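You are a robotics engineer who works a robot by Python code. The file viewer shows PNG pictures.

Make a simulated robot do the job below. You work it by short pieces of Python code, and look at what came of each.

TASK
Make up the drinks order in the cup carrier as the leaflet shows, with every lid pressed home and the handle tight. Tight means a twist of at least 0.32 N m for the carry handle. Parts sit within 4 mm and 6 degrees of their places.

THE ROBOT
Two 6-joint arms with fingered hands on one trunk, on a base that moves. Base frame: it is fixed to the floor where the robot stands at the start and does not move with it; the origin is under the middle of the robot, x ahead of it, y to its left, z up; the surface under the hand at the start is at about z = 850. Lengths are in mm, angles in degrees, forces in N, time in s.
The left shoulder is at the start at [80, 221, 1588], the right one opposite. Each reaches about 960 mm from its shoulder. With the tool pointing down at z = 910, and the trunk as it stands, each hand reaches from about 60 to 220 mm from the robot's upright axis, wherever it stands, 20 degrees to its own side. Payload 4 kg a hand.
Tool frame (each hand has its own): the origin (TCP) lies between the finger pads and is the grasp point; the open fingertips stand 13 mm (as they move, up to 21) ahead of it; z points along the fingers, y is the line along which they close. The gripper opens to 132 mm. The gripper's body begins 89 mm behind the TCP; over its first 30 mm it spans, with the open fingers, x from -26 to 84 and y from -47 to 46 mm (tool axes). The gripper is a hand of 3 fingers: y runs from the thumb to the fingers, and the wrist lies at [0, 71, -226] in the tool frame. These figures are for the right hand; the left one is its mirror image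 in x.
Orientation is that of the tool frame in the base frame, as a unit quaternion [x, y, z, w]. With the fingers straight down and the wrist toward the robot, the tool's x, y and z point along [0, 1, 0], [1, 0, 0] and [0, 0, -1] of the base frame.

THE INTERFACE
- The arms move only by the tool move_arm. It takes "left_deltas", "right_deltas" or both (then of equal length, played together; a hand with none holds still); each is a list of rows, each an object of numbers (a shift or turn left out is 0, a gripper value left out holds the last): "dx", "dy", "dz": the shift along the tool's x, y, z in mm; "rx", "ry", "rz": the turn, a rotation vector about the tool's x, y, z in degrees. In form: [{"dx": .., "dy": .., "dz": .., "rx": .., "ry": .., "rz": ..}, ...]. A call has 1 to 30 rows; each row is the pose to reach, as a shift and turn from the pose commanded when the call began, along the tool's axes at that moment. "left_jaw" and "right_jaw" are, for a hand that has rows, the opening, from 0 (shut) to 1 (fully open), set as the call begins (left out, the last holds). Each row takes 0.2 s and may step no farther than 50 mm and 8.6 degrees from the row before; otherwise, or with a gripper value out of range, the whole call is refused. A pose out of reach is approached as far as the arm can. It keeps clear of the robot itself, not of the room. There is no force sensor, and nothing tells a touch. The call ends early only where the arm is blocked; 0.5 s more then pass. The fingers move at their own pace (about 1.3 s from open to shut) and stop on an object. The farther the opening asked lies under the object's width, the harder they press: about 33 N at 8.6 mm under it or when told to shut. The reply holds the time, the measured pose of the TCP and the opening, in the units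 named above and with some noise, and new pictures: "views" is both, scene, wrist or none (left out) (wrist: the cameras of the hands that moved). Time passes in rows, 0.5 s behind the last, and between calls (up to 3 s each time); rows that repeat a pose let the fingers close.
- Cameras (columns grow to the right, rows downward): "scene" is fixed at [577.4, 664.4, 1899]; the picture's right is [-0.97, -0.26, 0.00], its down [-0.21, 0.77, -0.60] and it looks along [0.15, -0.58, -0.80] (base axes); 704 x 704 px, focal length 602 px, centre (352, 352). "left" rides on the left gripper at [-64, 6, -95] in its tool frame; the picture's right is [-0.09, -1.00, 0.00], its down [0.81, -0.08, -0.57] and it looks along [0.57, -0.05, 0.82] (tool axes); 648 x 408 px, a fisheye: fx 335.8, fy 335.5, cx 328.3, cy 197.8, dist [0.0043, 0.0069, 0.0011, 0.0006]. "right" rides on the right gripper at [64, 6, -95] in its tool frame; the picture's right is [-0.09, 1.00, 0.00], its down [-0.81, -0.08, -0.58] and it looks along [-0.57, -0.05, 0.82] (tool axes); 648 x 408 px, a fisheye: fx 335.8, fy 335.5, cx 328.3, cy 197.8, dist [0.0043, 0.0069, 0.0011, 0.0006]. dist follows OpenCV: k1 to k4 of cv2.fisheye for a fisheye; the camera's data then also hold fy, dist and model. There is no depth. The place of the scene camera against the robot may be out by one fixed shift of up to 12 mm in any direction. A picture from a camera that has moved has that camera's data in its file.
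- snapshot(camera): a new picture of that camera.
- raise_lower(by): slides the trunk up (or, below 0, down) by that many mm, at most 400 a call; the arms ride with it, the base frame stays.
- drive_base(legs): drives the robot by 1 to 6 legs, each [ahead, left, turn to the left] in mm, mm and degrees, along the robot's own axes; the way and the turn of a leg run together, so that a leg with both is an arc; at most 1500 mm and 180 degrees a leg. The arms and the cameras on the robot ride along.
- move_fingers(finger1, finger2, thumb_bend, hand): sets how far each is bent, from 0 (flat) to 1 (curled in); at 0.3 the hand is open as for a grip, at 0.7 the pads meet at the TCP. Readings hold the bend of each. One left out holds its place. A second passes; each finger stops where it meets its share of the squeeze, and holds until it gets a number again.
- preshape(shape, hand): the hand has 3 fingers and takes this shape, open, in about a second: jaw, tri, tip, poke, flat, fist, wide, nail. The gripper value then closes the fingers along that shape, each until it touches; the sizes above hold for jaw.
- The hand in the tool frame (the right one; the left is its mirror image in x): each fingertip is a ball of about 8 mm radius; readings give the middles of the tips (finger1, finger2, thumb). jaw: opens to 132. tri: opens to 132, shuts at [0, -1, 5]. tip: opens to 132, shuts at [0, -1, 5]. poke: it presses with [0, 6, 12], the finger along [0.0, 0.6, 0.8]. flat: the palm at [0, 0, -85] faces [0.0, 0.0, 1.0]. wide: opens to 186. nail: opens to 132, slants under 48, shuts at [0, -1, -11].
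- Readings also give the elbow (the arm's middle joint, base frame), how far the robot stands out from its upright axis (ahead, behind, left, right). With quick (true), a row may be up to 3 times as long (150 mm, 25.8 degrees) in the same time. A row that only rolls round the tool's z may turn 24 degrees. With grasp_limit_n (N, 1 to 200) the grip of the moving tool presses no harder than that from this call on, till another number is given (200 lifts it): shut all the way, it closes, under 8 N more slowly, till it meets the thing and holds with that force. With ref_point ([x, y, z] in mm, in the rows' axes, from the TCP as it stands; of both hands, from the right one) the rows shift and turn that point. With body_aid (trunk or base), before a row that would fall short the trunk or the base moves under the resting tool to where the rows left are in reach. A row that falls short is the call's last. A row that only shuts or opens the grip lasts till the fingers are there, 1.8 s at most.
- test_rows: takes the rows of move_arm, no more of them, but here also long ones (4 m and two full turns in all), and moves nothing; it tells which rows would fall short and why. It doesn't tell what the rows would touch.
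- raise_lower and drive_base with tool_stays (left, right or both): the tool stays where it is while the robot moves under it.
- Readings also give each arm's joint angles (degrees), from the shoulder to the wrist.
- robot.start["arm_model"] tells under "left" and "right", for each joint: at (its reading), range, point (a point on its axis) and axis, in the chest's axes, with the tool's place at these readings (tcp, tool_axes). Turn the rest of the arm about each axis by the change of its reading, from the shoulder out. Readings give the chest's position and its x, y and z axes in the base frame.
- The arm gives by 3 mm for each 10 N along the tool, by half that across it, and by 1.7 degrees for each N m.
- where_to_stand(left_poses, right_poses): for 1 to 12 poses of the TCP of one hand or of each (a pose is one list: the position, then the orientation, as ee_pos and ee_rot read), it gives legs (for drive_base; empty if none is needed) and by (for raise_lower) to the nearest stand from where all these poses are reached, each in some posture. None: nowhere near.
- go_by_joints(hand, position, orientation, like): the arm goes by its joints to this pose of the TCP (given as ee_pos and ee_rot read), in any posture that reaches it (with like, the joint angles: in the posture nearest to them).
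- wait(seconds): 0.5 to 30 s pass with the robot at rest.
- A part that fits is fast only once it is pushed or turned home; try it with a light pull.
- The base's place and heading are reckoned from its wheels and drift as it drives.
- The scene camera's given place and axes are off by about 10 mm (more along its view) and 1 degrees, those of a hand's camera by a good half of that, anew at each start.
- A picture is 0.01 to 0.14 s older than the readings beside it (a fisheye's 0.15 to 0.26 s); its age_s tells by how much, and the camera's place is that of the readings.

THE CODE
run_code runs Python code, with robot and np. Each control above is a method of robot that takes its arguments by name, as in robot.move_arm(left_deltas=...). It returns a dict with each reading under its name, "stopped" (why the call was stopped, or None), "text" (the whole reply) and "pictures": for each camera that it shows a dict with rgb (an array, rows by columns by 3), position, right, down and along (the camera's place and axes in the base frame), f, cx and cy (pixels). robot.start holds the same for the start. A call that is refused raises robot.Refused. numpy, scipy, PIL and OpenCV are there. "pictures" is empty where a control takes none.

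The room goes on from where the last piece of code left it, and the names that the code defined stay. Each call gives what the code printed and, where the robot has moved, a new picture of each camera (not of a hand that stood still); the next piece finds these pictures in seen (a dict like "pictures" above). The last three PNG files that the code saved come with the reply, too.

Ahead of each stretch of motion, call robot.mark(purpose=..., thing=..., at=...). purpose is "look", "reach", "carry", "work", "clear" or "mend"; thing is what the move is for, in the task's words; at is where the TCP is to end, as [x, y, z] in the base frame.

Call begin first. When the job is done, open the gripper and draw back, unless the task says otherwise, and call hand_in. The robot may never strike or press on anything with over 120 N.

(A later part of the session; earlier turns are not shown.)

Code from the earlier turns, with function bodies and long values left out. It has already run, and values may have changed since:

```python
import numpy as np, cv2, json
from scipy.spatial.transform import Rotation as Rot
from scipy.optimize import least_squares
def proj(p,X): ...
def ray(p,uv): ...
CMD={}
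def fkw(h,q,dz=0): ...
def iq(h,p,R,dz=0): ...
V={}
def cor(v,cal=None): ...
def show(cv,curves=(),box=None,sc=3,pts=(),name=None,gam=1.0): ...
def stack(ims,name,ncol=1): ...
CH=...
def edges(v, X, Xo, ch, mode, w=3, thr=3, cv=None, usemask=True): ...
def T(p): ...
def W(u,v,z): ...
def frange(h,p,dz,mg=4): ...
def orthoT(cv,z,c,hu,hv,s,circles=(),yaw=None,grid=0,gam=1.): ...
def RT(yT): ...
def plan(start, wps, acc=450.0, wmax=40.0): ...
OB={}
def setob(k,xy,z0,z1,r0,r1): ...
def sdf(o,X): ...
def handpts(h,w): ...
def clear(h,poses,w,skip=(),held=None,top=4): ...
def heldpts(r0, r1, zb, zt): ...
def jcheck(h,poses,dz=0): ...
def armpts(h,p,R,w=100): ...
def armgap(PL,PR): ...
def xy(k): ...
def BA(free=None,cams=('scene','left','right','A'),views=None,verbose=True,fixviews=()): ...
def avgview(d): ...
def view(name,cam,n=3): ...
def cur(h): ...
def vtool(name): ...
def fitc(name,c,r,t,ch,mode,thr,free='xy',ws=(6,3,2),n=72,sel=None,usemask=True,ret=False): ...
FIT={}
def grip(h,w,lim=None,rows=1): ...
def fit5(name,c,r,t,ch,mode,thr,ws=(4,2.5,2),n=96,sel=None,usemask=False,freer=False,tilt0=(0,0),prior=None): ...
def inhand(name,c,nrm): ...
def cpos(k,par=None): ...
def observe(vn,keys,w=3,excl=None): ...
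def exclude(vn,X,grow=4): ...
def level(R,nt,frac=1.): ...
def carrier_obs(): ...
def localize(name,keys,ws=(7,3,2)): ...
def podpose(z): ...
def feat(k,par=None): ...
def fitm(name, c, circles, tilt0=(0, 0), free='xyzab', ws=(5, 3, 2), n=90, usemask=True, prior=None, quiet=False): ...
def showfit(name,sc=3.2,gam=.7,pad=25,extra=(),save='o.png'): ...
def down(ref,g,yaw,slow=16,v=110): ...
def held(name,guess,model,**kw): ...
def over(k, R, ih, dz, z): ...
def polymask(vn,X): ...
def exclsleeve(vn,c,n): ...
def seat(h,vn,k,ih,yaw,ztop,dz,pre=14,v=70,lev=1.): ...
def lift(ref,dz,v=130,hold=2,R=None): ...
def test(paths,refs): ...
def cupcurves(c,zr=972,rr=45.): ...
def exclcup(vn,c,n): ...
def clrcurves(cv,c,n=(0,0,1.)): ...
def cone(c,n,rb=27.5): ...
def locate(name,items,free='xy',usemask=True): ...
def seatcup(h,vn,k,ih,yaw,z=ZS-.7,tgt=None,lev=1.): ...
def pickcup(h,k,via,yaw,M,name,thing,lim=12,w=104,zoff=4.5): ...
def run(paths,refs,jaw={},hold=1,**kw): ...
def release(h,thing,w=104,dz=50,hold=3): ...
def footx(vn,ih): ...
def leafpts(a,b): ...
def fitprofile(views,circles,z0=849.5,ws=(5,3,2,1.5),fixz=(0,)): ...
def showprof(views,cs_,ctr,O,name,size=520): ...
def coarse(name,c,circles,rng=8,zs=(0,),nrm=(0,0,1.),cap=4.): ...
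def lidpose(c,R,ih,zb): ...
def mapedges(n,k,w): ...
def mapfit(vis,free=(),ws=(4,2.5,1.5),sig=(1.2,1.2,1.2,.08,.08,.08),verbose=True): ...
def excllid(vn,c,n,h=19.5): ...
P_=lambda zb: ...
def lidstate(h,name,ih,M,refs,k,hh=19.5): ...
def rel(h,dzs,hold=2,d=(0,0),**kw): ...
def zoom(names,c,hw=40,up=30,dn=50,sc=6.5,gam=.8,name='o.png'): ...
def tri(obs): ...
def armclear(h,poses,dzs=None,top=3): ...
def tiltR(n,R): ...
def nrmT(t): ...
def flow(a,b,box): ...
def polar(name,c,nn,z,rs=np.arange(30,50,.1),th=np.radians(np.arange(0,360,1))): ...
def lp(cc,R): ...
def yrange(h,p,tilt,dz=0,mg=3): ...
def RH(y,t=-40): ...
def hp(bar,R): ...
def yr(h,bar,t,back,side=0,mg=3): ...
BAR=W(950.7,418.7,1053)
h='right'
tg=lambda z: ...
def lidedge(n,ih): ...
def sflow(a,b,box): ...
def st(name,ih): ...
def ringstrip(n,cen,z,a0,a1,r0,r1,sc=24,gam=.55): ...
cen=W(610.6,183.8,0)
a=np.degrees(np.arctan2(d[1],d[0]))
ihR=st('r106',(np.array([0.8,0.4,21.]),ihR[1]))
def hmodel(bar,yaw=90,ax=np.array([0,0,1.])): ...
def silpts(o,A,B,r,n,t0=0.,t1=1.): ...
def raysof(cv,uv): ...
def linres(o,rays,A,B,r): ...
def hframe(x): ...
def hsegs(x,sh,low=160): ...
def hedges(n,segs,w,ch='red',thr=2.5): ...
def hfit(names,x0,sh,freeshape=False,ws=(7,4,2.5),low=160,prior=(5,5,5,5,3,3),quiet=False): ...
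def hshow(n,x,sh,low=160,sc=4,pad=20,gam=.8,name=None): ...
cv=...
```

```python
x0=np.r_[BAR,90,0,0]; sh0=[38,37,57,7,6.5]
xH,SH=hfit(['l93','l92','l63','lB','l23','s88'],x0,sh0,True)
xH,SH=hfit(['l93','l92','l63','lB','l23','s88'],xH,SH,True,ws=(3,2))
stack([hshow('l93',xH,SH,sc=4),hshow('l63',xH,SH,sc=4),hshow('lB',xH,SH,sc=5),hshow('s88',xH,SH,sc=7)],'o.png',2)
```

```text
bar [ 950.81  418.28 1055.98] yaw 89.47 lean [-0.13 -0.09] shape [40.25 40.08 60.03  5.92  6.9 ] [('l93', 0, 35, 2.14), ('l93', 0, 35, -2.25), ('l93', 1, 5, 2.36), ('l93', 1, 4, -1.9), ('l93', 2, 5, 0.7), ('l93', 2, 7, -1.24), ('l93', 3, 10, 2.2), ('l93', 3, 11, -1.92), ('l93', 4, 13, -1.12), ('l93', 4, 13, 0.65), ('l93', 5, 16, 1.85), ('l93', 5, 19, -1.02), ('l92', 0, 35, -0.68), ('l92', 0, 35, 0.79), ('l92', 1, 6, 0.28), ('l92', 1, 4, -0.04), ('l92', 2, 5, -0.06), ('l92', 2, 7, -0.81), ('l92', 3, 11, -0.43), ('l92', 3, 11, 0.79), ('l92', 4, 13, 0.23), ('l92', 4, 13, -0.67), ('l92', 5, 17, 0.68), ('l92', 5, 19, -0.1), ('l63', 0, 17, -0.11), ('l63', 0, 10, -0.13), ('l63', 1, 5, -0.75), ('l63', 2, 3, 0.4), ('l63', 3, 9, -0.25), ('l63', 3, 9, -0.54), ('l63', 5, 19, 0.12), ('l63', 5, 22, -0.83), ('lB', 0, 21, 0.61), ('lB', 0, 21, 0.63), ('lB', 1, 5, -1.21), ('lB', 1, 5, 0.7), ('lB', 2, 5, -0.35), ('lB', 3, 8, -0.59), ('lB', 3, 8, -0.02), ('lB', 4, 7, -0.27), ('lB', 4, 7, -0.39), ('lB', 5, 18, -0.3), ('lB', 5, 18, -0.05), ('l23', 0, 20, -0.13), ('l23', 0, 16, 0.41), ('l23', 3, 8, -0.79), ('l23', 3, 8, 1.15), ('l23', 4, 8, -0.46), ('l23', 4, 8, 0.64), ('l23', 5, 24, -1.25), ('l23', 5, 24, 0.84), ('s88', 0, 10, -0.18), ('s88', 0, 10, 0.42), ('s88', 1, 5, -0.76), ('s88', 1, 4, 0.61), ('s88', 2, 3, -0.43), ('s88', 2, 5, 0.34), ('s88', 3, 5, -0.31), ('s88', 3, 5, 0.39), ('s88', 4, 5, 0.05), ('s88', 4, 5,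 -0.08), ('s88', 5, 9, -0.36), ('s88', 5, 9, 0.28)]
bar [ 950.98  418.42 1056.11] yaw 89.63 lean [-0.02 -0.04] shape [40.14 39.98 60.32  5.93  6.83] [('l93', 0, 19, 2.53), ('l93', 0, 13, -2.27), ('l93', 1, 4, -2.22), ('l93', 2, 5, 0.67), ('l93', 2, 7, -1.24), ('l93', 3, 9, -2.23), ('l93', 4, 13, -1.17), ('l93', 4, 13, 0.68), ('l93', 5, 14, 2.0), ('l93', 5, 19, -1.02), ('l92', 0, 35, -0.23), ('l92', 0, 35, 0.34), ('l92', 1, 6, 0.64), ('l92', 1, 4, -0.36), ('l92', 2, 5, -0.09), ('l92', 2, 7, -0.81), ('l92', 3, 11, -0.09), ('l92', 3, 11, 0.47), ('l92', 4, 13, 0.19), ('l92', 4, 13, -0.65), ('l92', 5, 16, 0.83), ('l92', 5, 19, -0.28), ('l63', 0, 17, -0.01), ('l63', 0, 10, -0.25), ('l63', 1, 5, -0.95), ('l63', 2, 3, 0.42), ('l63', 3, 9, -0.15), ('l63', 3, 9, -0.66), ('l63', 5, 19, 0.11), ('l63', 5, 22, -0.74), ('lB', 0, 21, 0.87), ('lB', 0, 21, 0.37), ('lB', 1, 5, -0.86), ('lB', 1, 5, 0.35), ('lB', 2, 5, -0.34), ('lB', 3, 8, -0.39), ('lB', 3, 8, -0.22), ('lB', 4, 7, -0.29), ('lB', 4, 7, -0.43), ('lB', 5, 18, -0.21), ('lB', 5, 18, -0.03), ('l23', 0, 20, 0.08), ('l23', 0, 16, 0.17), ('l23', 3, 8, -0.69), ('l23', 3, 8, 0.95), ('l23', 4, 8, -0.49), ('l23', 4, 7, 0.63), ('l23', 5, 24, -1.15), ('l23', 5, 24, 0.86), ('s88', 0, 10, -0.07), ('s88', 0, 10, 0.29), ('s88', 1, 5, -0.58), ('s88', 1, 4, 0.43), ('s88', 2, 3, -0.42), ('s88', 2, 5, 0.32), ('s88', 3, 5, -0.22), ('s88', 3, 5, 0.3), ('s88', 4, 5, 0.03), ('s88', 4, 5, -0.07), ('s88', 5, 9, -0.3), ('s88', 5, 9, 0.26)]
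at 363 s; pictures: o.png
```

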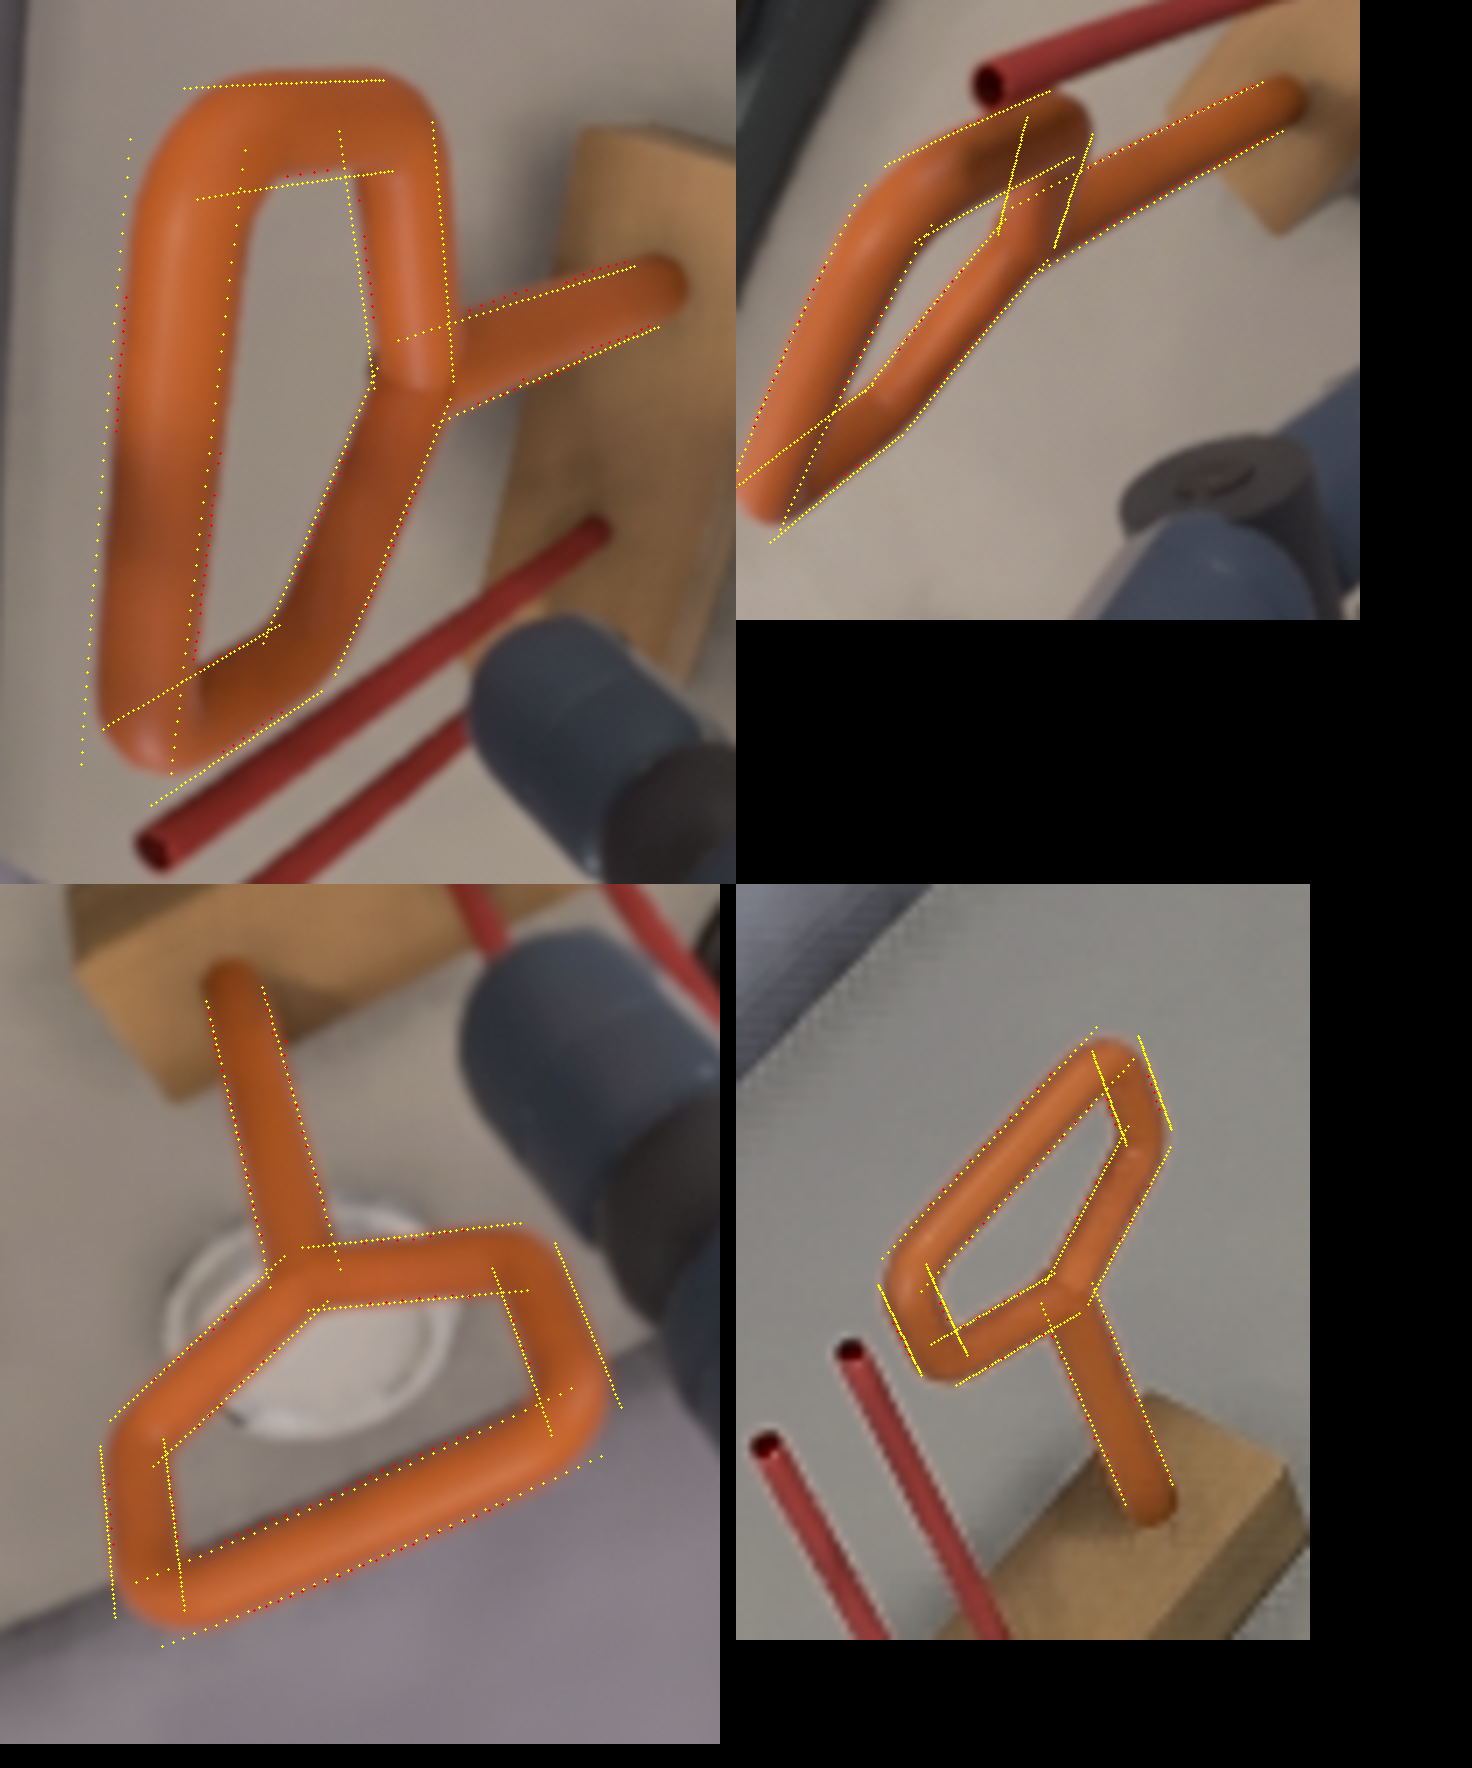

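```python
SH=np.array([40,40,60,6,7.])
x1,_=hfit(['l93'],xH,SH,ws=(5,3,2),prior=(2,2,2,.5,.3,.3),quiet=True)
p,R=vtool('l93'); print(T(x1[:3]),x1[3:],'in hand',R.T@(x1[:3]-p),'tcp-cmd',T(p-CMD['left'][0]))
x2,_=hfit(['l92'],xH,SH,ws=(5,3,2),prior=(2,2,2,.5,.3,.3),quiet=True)
p2,R2=vtool('l92'); print(T(x2[:3]),x2[3:],'in hand',R2.T@(x2[:3]-p2))
c0=CMD['left']; ihb=(R.T@(x1[:3]-p)+R2.T@(x2[:3]-p2))/2
tgt=c0[0]+c0[1]@(ihb-[0,-.4,4.5])
P=plan(c0,[(tgt,c0[1],60)],acc=200)
print(T(tgt),test({'left':P},{'left':c0}),clear('left',P,52,skip=('handle',)))
robot.mark(purpose='reach',thing='carry handle',at=list(map(float,tgt)))
r=run({'left':P},{'left':c0},jaw={'left':36},hold=3)
view('l94','left',n=5)
x1,_=hfit(['l94'],xH,SH,ws=(7,4,2.5),prior=(2,2,2,.7,.5,.5))
p,R=vtool('l94'); print('in hand',R.T@(x1[:3]-p),r['left_fingertips'])
hshow('l94',x1,SH,sc=3.5,name='o.png',pad=60);
```

```text
[ 950.61  417.03 1054.61] [89.63 -0.16  0.04] in hand [-2.03  1.69 44.74] tcp-cmd [-0.42  0.32 -0.96]
[ 951.25  418.16 1056.01] [89.71 -0.03  0.08] in hand [-1.7   2.17 45.24]
[ 948.93  416.83 1059.36] ok {'T1': 51, 'T2': 77, 'block': 135, 'cFL': 137}
t=364.8 left: T[ 948.56  417.39 1058.76] err [-0.37  0.56 -0.6 ] yawT -0.0 tilt [36.55  0.11] grip 37.2 chestz 1588.2
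bar [ 950.37  417.68 1054.99] yaw 89.5 lean [0.24 0.24] shape [40. 40. 60.  6.  7.] [('l94', 0, 36, 0.12), ('l94', 0, 40, 0.02), ('l94', 1, 8, 0.18), ('l94', 1, 4, 0.48), ('l94', 2, 5, -0.97), ('l94', 2, 9, -1.02), ('l94', 3, 10, 0.31), ('l94', 3, 12, 0.72), ('l94', 4, 7, -0.34), ('l94', 5, 18, 0.04), ('l94', 5, 21, 0.03)]
in hand [ 0.28 -1.01  4.06] [[-11.8, 26.0, 5.4], [11.9, 25.4, 5.5], [0.9, -26.6, 3.5]]
at 365 s; pictures: scene, left, o.png
```

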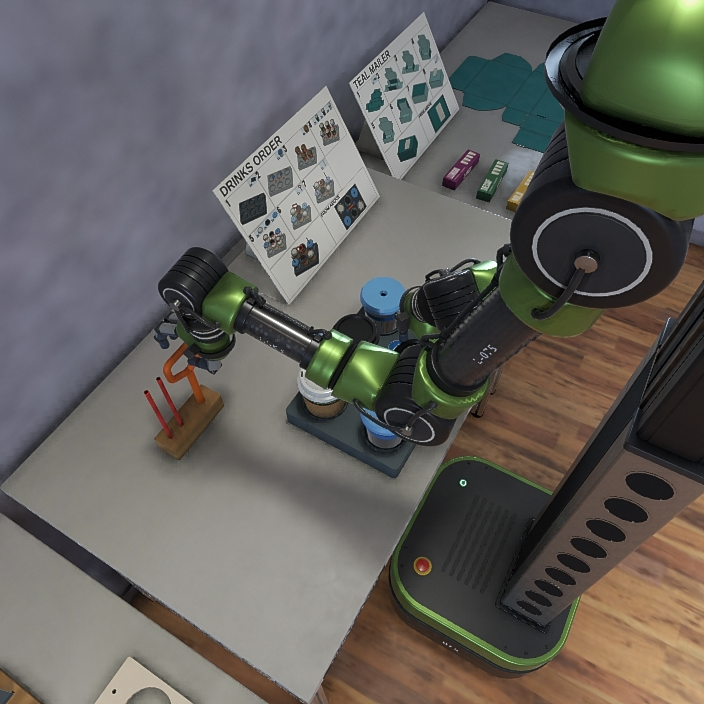

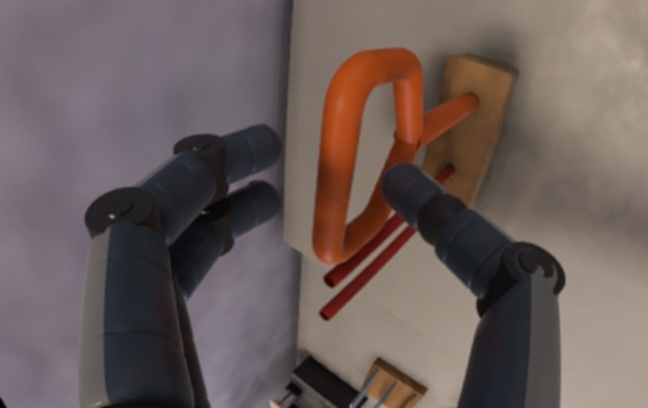

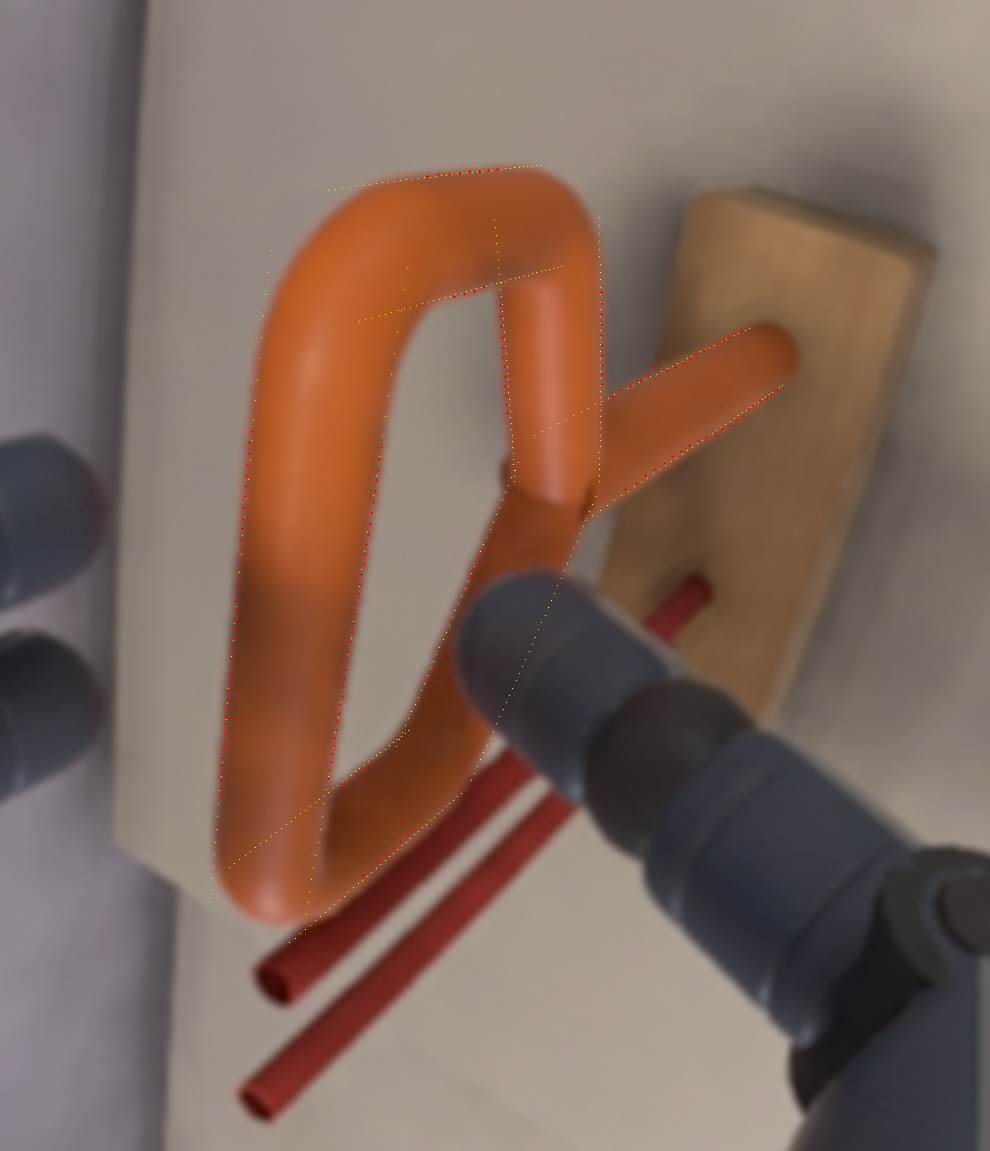

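```python
r=grip('left',0,14,rows=2)
view('l95','left',n=5)
x1,_=hfit(['l95'],x1,SH,ws=(5,3,2),prior=(2,2,2,1,1,1),quiet=True)
def hin(name,x):
    p,R=vtool(name); c,e,ax=hframe(x); return R.T@(c-p),R.T@e,R.T@ax
def hout(p,R,ih):
    c=p+R@ih[0]; e=T(R@ih[1]); ax=R@ih[2]; rv=np.cross([0,0,1.],ax); rv=np.degrees(rv/max(np.linalg.norm(rv),1e-9)*np.arcsin(np.linalg.norm(rv)))
    e0=T(Rot.from_rotvec(np.radians(rv)).as_matrix().T@(R@ih[1]))
    return np.r_[c,np.degrees(np.arctan2(e0[1],e0[0])),rv[:2]]
ihH=hin('l95',x1); print(T(x1[:3]),x1[3:],ihH, hout(*vtool('l95'),ihH)-x1)
print(r['left_joints'] if 'left_joints' in r else r.keys())
```

```text
t 366.9 grip 10.6 tips [[-11.8, 12.2, 5.3], [12.5, 12.5, 4.7], [-0.2, -12.2, 2.8]] pos [ 948.35  416.75 1059.3 ] None
[ 952.59  417.53 1055.78] [89.07  0.35  0.99] (array([0.65, 1.2 , 5.13]), array([1.  , 0.01, 0.01]), array([ 0.  ,  0.65, -0.76])) [ 0.  0.  0. -0.  0.  0.]
dict_keys(['stopped', 'text', 'time', 'left_ee_pos', 'left_ee_rot', 'left_grip_width', 'left_shape', 'left_bend', 'left_fingertips', 'left_joint angles', 'left_elbow', 'right_ee_pos', 'right_ee_rot', 'right_grip_width', 'right_shape', 'right_bend', 'right_fingertips', 'right_joint angles', 'right_elbow', "left joints allow a turn about the tool's z of", 'trunk travel left (down, up)', 'robot x, y, heading', 'stands out', 'chest position', 'chest axes', 'pictures'])
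at 367 s; pictures: scene, left
```

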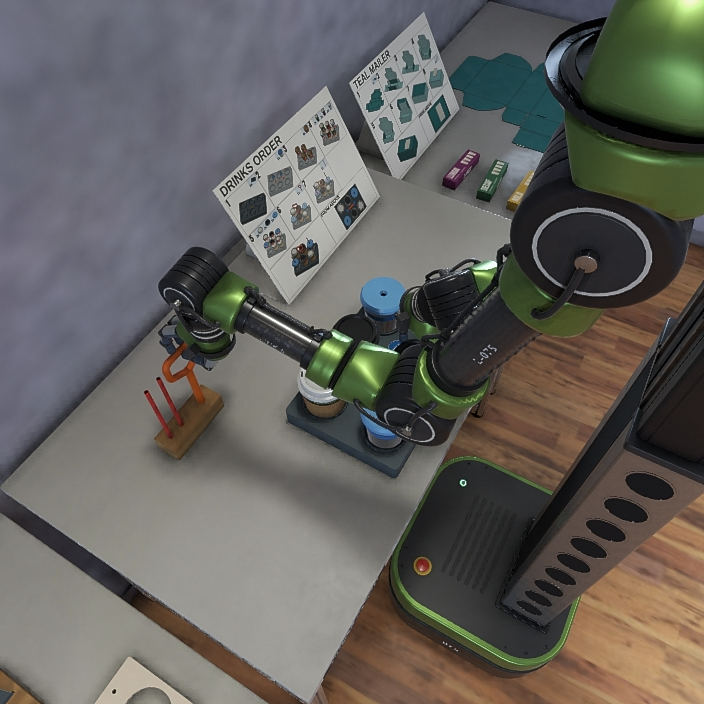

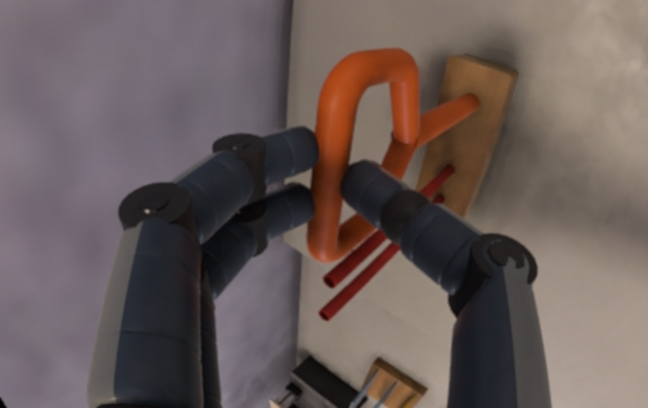

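```python
c0=CMD['left']
for dz in (40,45,50,55): print(dz,jcheck('left',[(c0[0]+[0,0,dz],c0[1])]))
P=plan(c0,[(c0[0]+W(-1.2,0,46),c0[1],55)],acc=150)
print(test({'left':P},{'left':c0}),armgap(P,[CMD['right']]))
robot.mark(purpose='carry',thing='carry handle',at=list(map(float,P[-1][0])))
r=run({'left':P},{'left':c0},hold=2)
view('l96','left',n=5); view('s107','scene',n=5)
x1,_=hfit(['l96'],hout(*vtool('l96'),ihH),SH,ws=(6,3,2),prior=(2,2,2,1,1.5,1.5),quiet=True); ihH=hin('l96',x1)
print(T(x1[:3]),x1[3:],ihH,r['left_fingertips'])
u=proj(cor(V['l96']),x1[:3]-[0,0,180]); us=proj(cor(V['s107']),x1[:3]-[0,0,180])
stack([show(cor(V['l96']),[],(u[0]-55,u[1]-40,u[0]+45,u[1]+50),9,gam=.8),show(cor(V['s107']),[],(us[0]-30,us[1]-27,us[0]+30,us[1]+27),15,gam=.8)],'o.png',2)
```

```text
40 margin 4 maxstep 5 elbow z 1233 q [   4.   14.    0.   97.    0. -111.   -4.]
45 margin 4 maxstep 6 elbow z 1234 q [   4.   14.    0.   97.    0. -111.   -4.]
50 margin 3 maxstep 7 elbow z 1234 q [   4.   14.    0.   98.    0. -112.   -4.]
55 margin 2 maxstep 8 elbow z 1234 q [   4.   14.    0.   99.    0. -113.   -4.]
ok 65
t=369.1 left: T[ 946.78  417.35 1106.37] err [-0.94  0.52  1.01] yawT 0.1 tilt [36.62  0.09] grip 10.5 chestz 1588.2
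[ 950.61  417.87 1103.86] [89.29  0.62  1.82] (array([0.51, 1.34, 4.37]), array([1.  , 0.01, 0.01]), array([-0.  ,  0.66, -0.75])) [[-11.8, 12.2, 5.3], [12.5, 12.5, 4.7], [-0.8, -11.0, 3.7]]
at 369 s; pictures: scene, left, o.png
```

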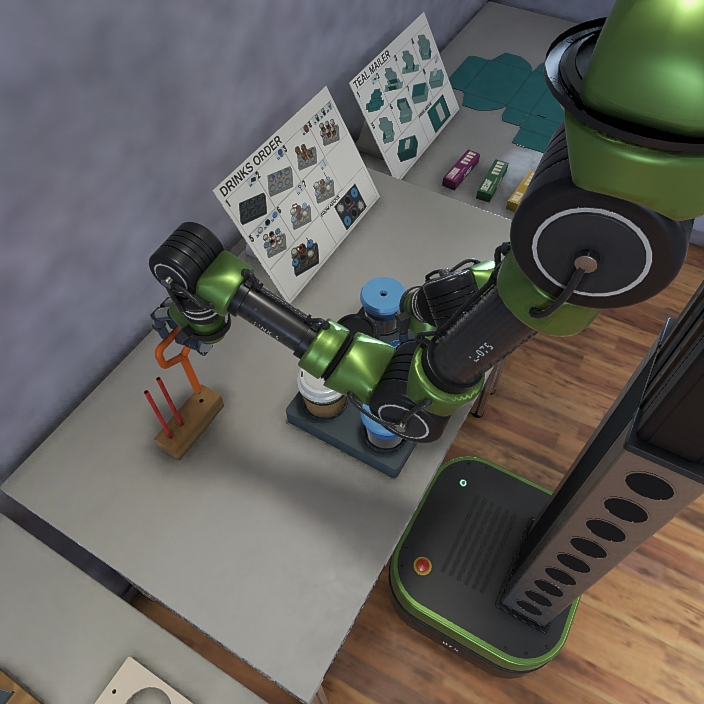

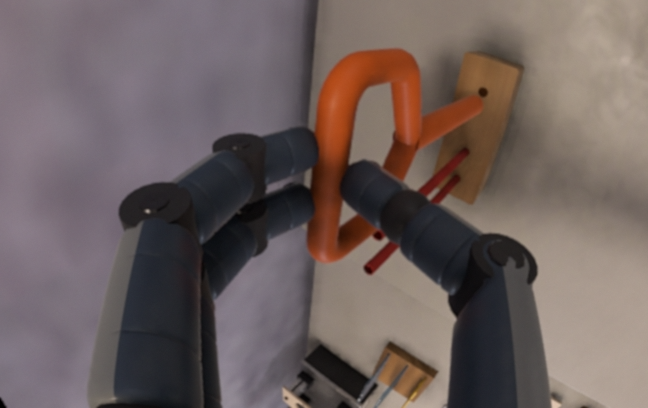

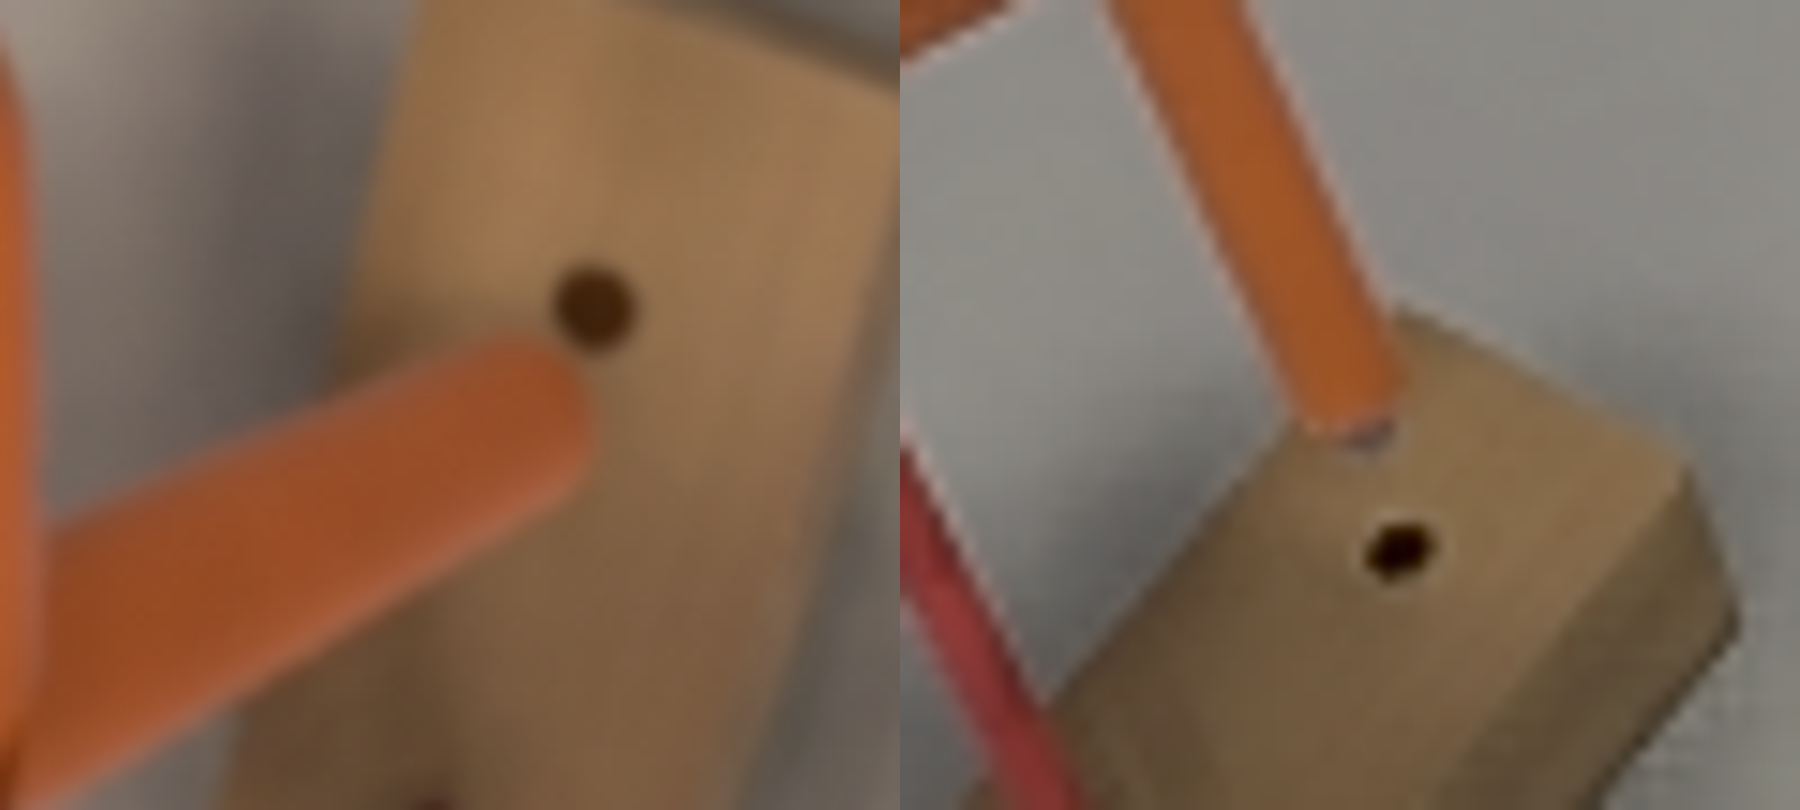

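```python
OB.pop('handle',None); setob('cNM',W(611,184.7,0),855,984,34,48) if False else None
so=cor(V['s107'])['position']; tgtv=W(611-13,185+41,935)
def los(h,p,R,a=so,b=tgtv):
    X,r_=armpts(h,p,R); d=(b-a)/np.linalg.norm(b-a); w=X-a; return round(float((np.linalg.norm(w-np.outer(w@d,d),axis=1)-r_).min()))
print('now',los('left',*CMD['left']),'right',los('right',*CMD['right']))
for (u,v) in ((677,400),(677,430),(700,420),(740,420),(780,420),(677,460),(720,460)):
    for y in (60,125):
        R=RH(y); p=hp(W(u,v,1097),R)
        try: print(u,v,y,'los',los('left',p,R),'gap',armgap([(p,R)],[CMD['right']]),jcheck('left',[(p,R)]),T(fkw('left',iq('left',p,R))[2][3]).round())
        except Exception as e: print(u,v,y,e)
```

```text
now -44 right 24
677 400 60 los 15 gap 26 margin 2 maxstep 80 elbow z 1223 q [ -16.  -20.    0.  132.    0. -113.   76.] [ 312.  408. 1223.]
677 400 125 los -6 gap 31 margin 0 maxstep 139 elbow z 1212 q [ -11.   -4.    0.  119.    0. -115.  135.] [ 409.  382. 1212.]
677 430 60 los 7 gap 50 margin 3 maxstep 72 elbow z 1224 q [  -9.  -21.    0.  133.    0. -112.   68.] [ 303.  398. 1224.]
677 430 125 los -15 gap 45 margin 0 maxstep 134 elbow z 1212 q [  -6.   -5.    0.  120.    0. -115.  130.] [ 405.  383. 1212.]
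700 420 60 los 1 gap 42 margin 2 maxstep 74 elbow z 1218 q [ -10.  -17.    0.  130.    0. -113.   70.] [ 329.  396. 1218.]
700 420 125 los -21 gap 39 margin 1 maxstep 135 elbow z 1213 q [  -7.   -1.    0.  116.    0. -114.  131.] [ 428.  380. 1213.]
740 420 60 los -7 gap 39 margin 1 maxstep 73 elbow z 1213 q [  -9.  -10.    0.  125.    0. -114.   69.] [ 370.  388. 1213.]
740 420 125 los -21 gap 39 margin 2 maxstep 135 elbow z 1218 q [  -6.    4.    0.  109.    0. -113.  131.] [ 466.  377. 1218.]
780 420 60 los -10 gap 38 margin 1 maxstep 72 elbow z 1212 q [  -8.   -4.    0.  119.    0. -114.   68.] [ 409.  382. 1212.]
780 420 125 los -22 gap 40 margin 3 maxstep 134 elbow z 1226 q [  -6.   10.    0.  102.    0. -112.  130.] [ 504.  374. 1226.]
677 460 60 los -8 gap 67 margin 3 maxstep 65 elbow z 1225 q [  -2.  -21.    0.  133.    0. -112.   61.] [ 299.  385. 1225.]
677 460 125 los -26 gap 57 margin 0 maxstep 129 elbow z 1212 q [  -0.   -5.    0.  120.    0. -115.  125.] [ 404.  383. 1212.]
720 460 60 los -18 gap 61 margin 1 maxstep 65 elbow z 1216 q [  -1.  -14.    0.  128.    0. -114.   61.] [ 345.  384. 1216.]
720 460 125 los -34 gap 55 margin 1 maxstep 129 elbow z 1214 q [  -0.    1.    0.  113.    0. -114.  125.] [ 446.  383. 1214.]
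at 369 s; pictures: none, as the robot has not moved
```

```python
def hpts(ih,L=177):
    c,e,ax=ih; P_=[c+e*a+ax*b for a,b in [(-46,0),(46,0),(46,-20),(-46,-20),(46,-42),(-46,-42),(25,-54),(-25,-54)]]
    n_=np.cross(e,ax)
    for z in np.linspace(60,166,9): P_+=[c-ax*z+7*(e*np.cos(t)+n_*np.sin(t)) for t in np.linspace(0,6.28,8,endpoint=False)]
    return np.array(P_+[c-ax*L])
def hpose(bar,yaw,ih,frac=1.):
    R=level(RH(yaw),ih[2],frac); return np.array(bar)-R@ih[0],R
setob('cNM',W(611,184.7,0),855,993,34,48)
c0=CMD['left']
g=hpose(W(677,398,1089),75,ihH,0)
P=plan(c0,[(*hpose(W(880,414,1100),8,ihH,0),130,40),(*g,150)],acc=220,wmax=35)
print(len(P),jcheck('left',P),test({'left':P},{'left':c0}),clear('left',P,11,held=hpts(ihH)),armgap(P,[CMD['right']]),los('left',*g))
```

```text
15 margin 1 maxstep 9 elbow z 1212 q [ -17.  -16.    0.  128.    0. -112.   92.] ok {'T1': 16, 'block': 34, 'carrier': 40, 'T2': 43} 20 11
at 369 s; pictures: scene
```

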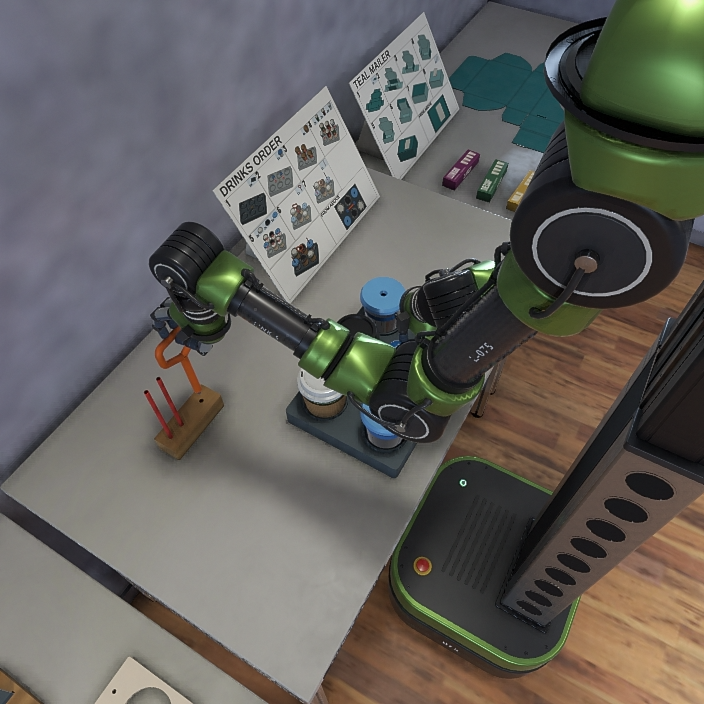

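```python
g=hpose(W(677,403,1087),72,ihH,0)
P=plan(c0,[(*hpose(W(880,414,1093),8,ihH,0),130,40),(*g,150)],acc=220,wmax=35)
print(len(P),jcheck('left',P),armgap(P,[CMD['right']]),los('left',*g))
robot.mark(purpose='carry',thing='carry handle',at=list(map(float,g[0])))
r=run({'left':P},{'left':c0},hold=2)
view('l97','left',n=5); view('s108','scene',n=8)
x1,_=hfit(['l97'],hout(*vtool('l97'),ihH),SH,ws=(6,3,2),prior=(2,2,2,1,1.5,1.5),quiet=True); ihH=hin('l97',x1)
print(T(x1[:3]),x1[3:],ihH,r['left_fingertips'],r['right_fingertips'])
cv=cor(V['s108']); u=proj(cv,W(611,185,940))
show(cv,[],(u[0]-110,u[1]-70,u[0]+70,u[1]+90),9,gam=.65,name='o.png');
```

```text
15 margin 2 maxstep 9 elbow z 1212 q [ -16.  -17.    0.  128.    0. -111.   88.] 23 9
t=372.5 left: T[ 676.04  398.92 1089.51] err [-0.26 -0.28  0.02] yawT 71.7 tilt [11.28 35.2 ] grip 9.3 chestz 1587.8
[ 676.63  402.8  1085.6 ] [160.95   1.55  -0.84] (array([0.63, 0.44, 5.48]), array([1.  , 0.01, 0.01]), array([ 0.  ,  0.62, -0.78])) [[-12.1, 12.1, 5.4], [11.8, 10.3, 4.8], [0.0, -12.1, 3.7]] [[11.7, 44.9, 5.1], [-11.4, 44.0, 4.4], [0.6, -46.7, 3.8]]
at 373 s; pictures: scene, left, o.png
```

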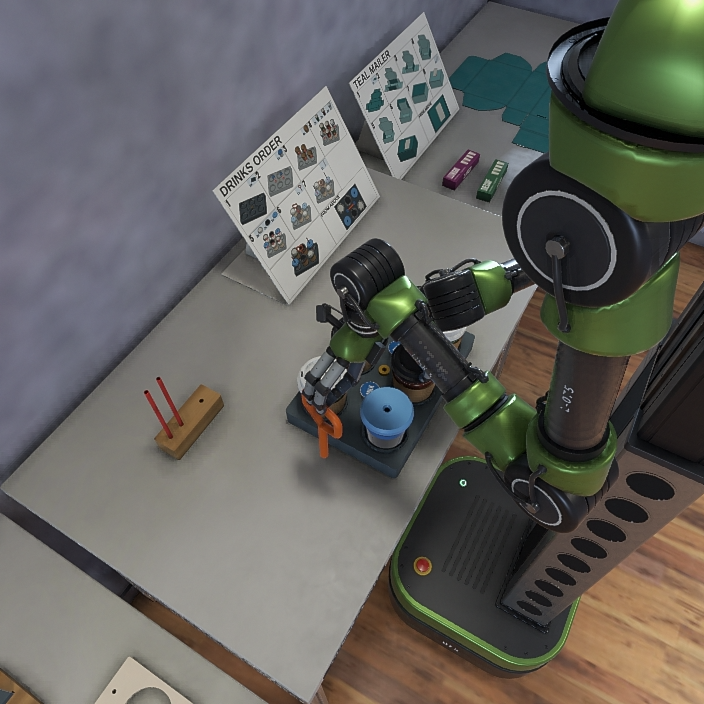

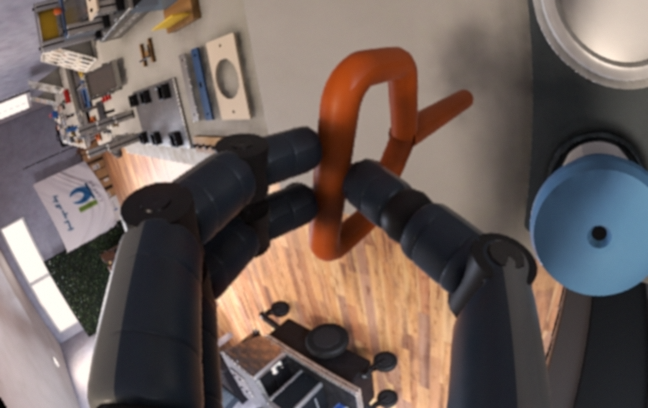

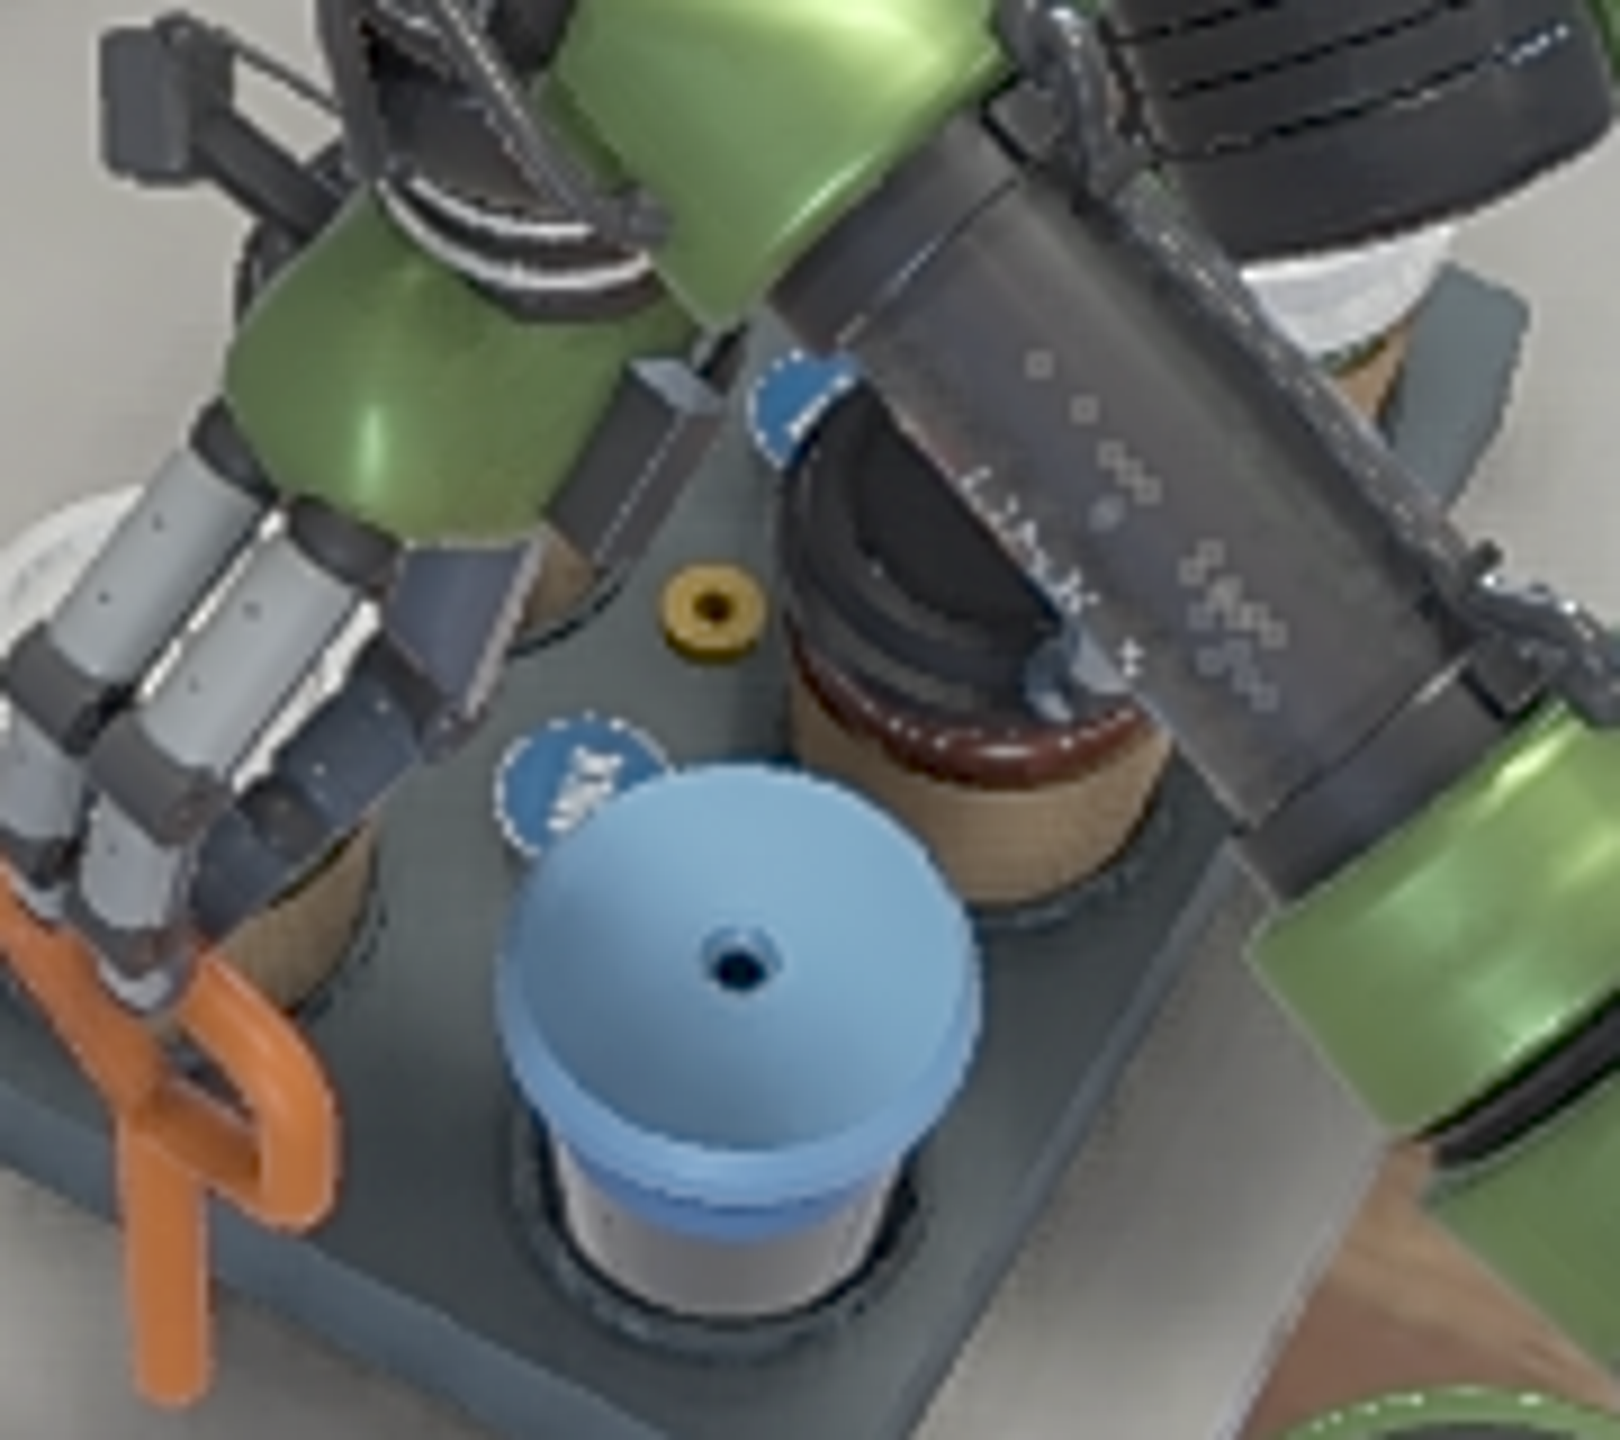

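```python
b=(u[0]-32,u[1]-35,u[0]+32,u[1]+35)
names=['s80','s83','s85','s87','s88','s108']
stack([show(cor(V[n]),[],b,9.5,gam=.65) for n in names],'o.png',3)
```

```text
at 373 s; pictures: o.png
```

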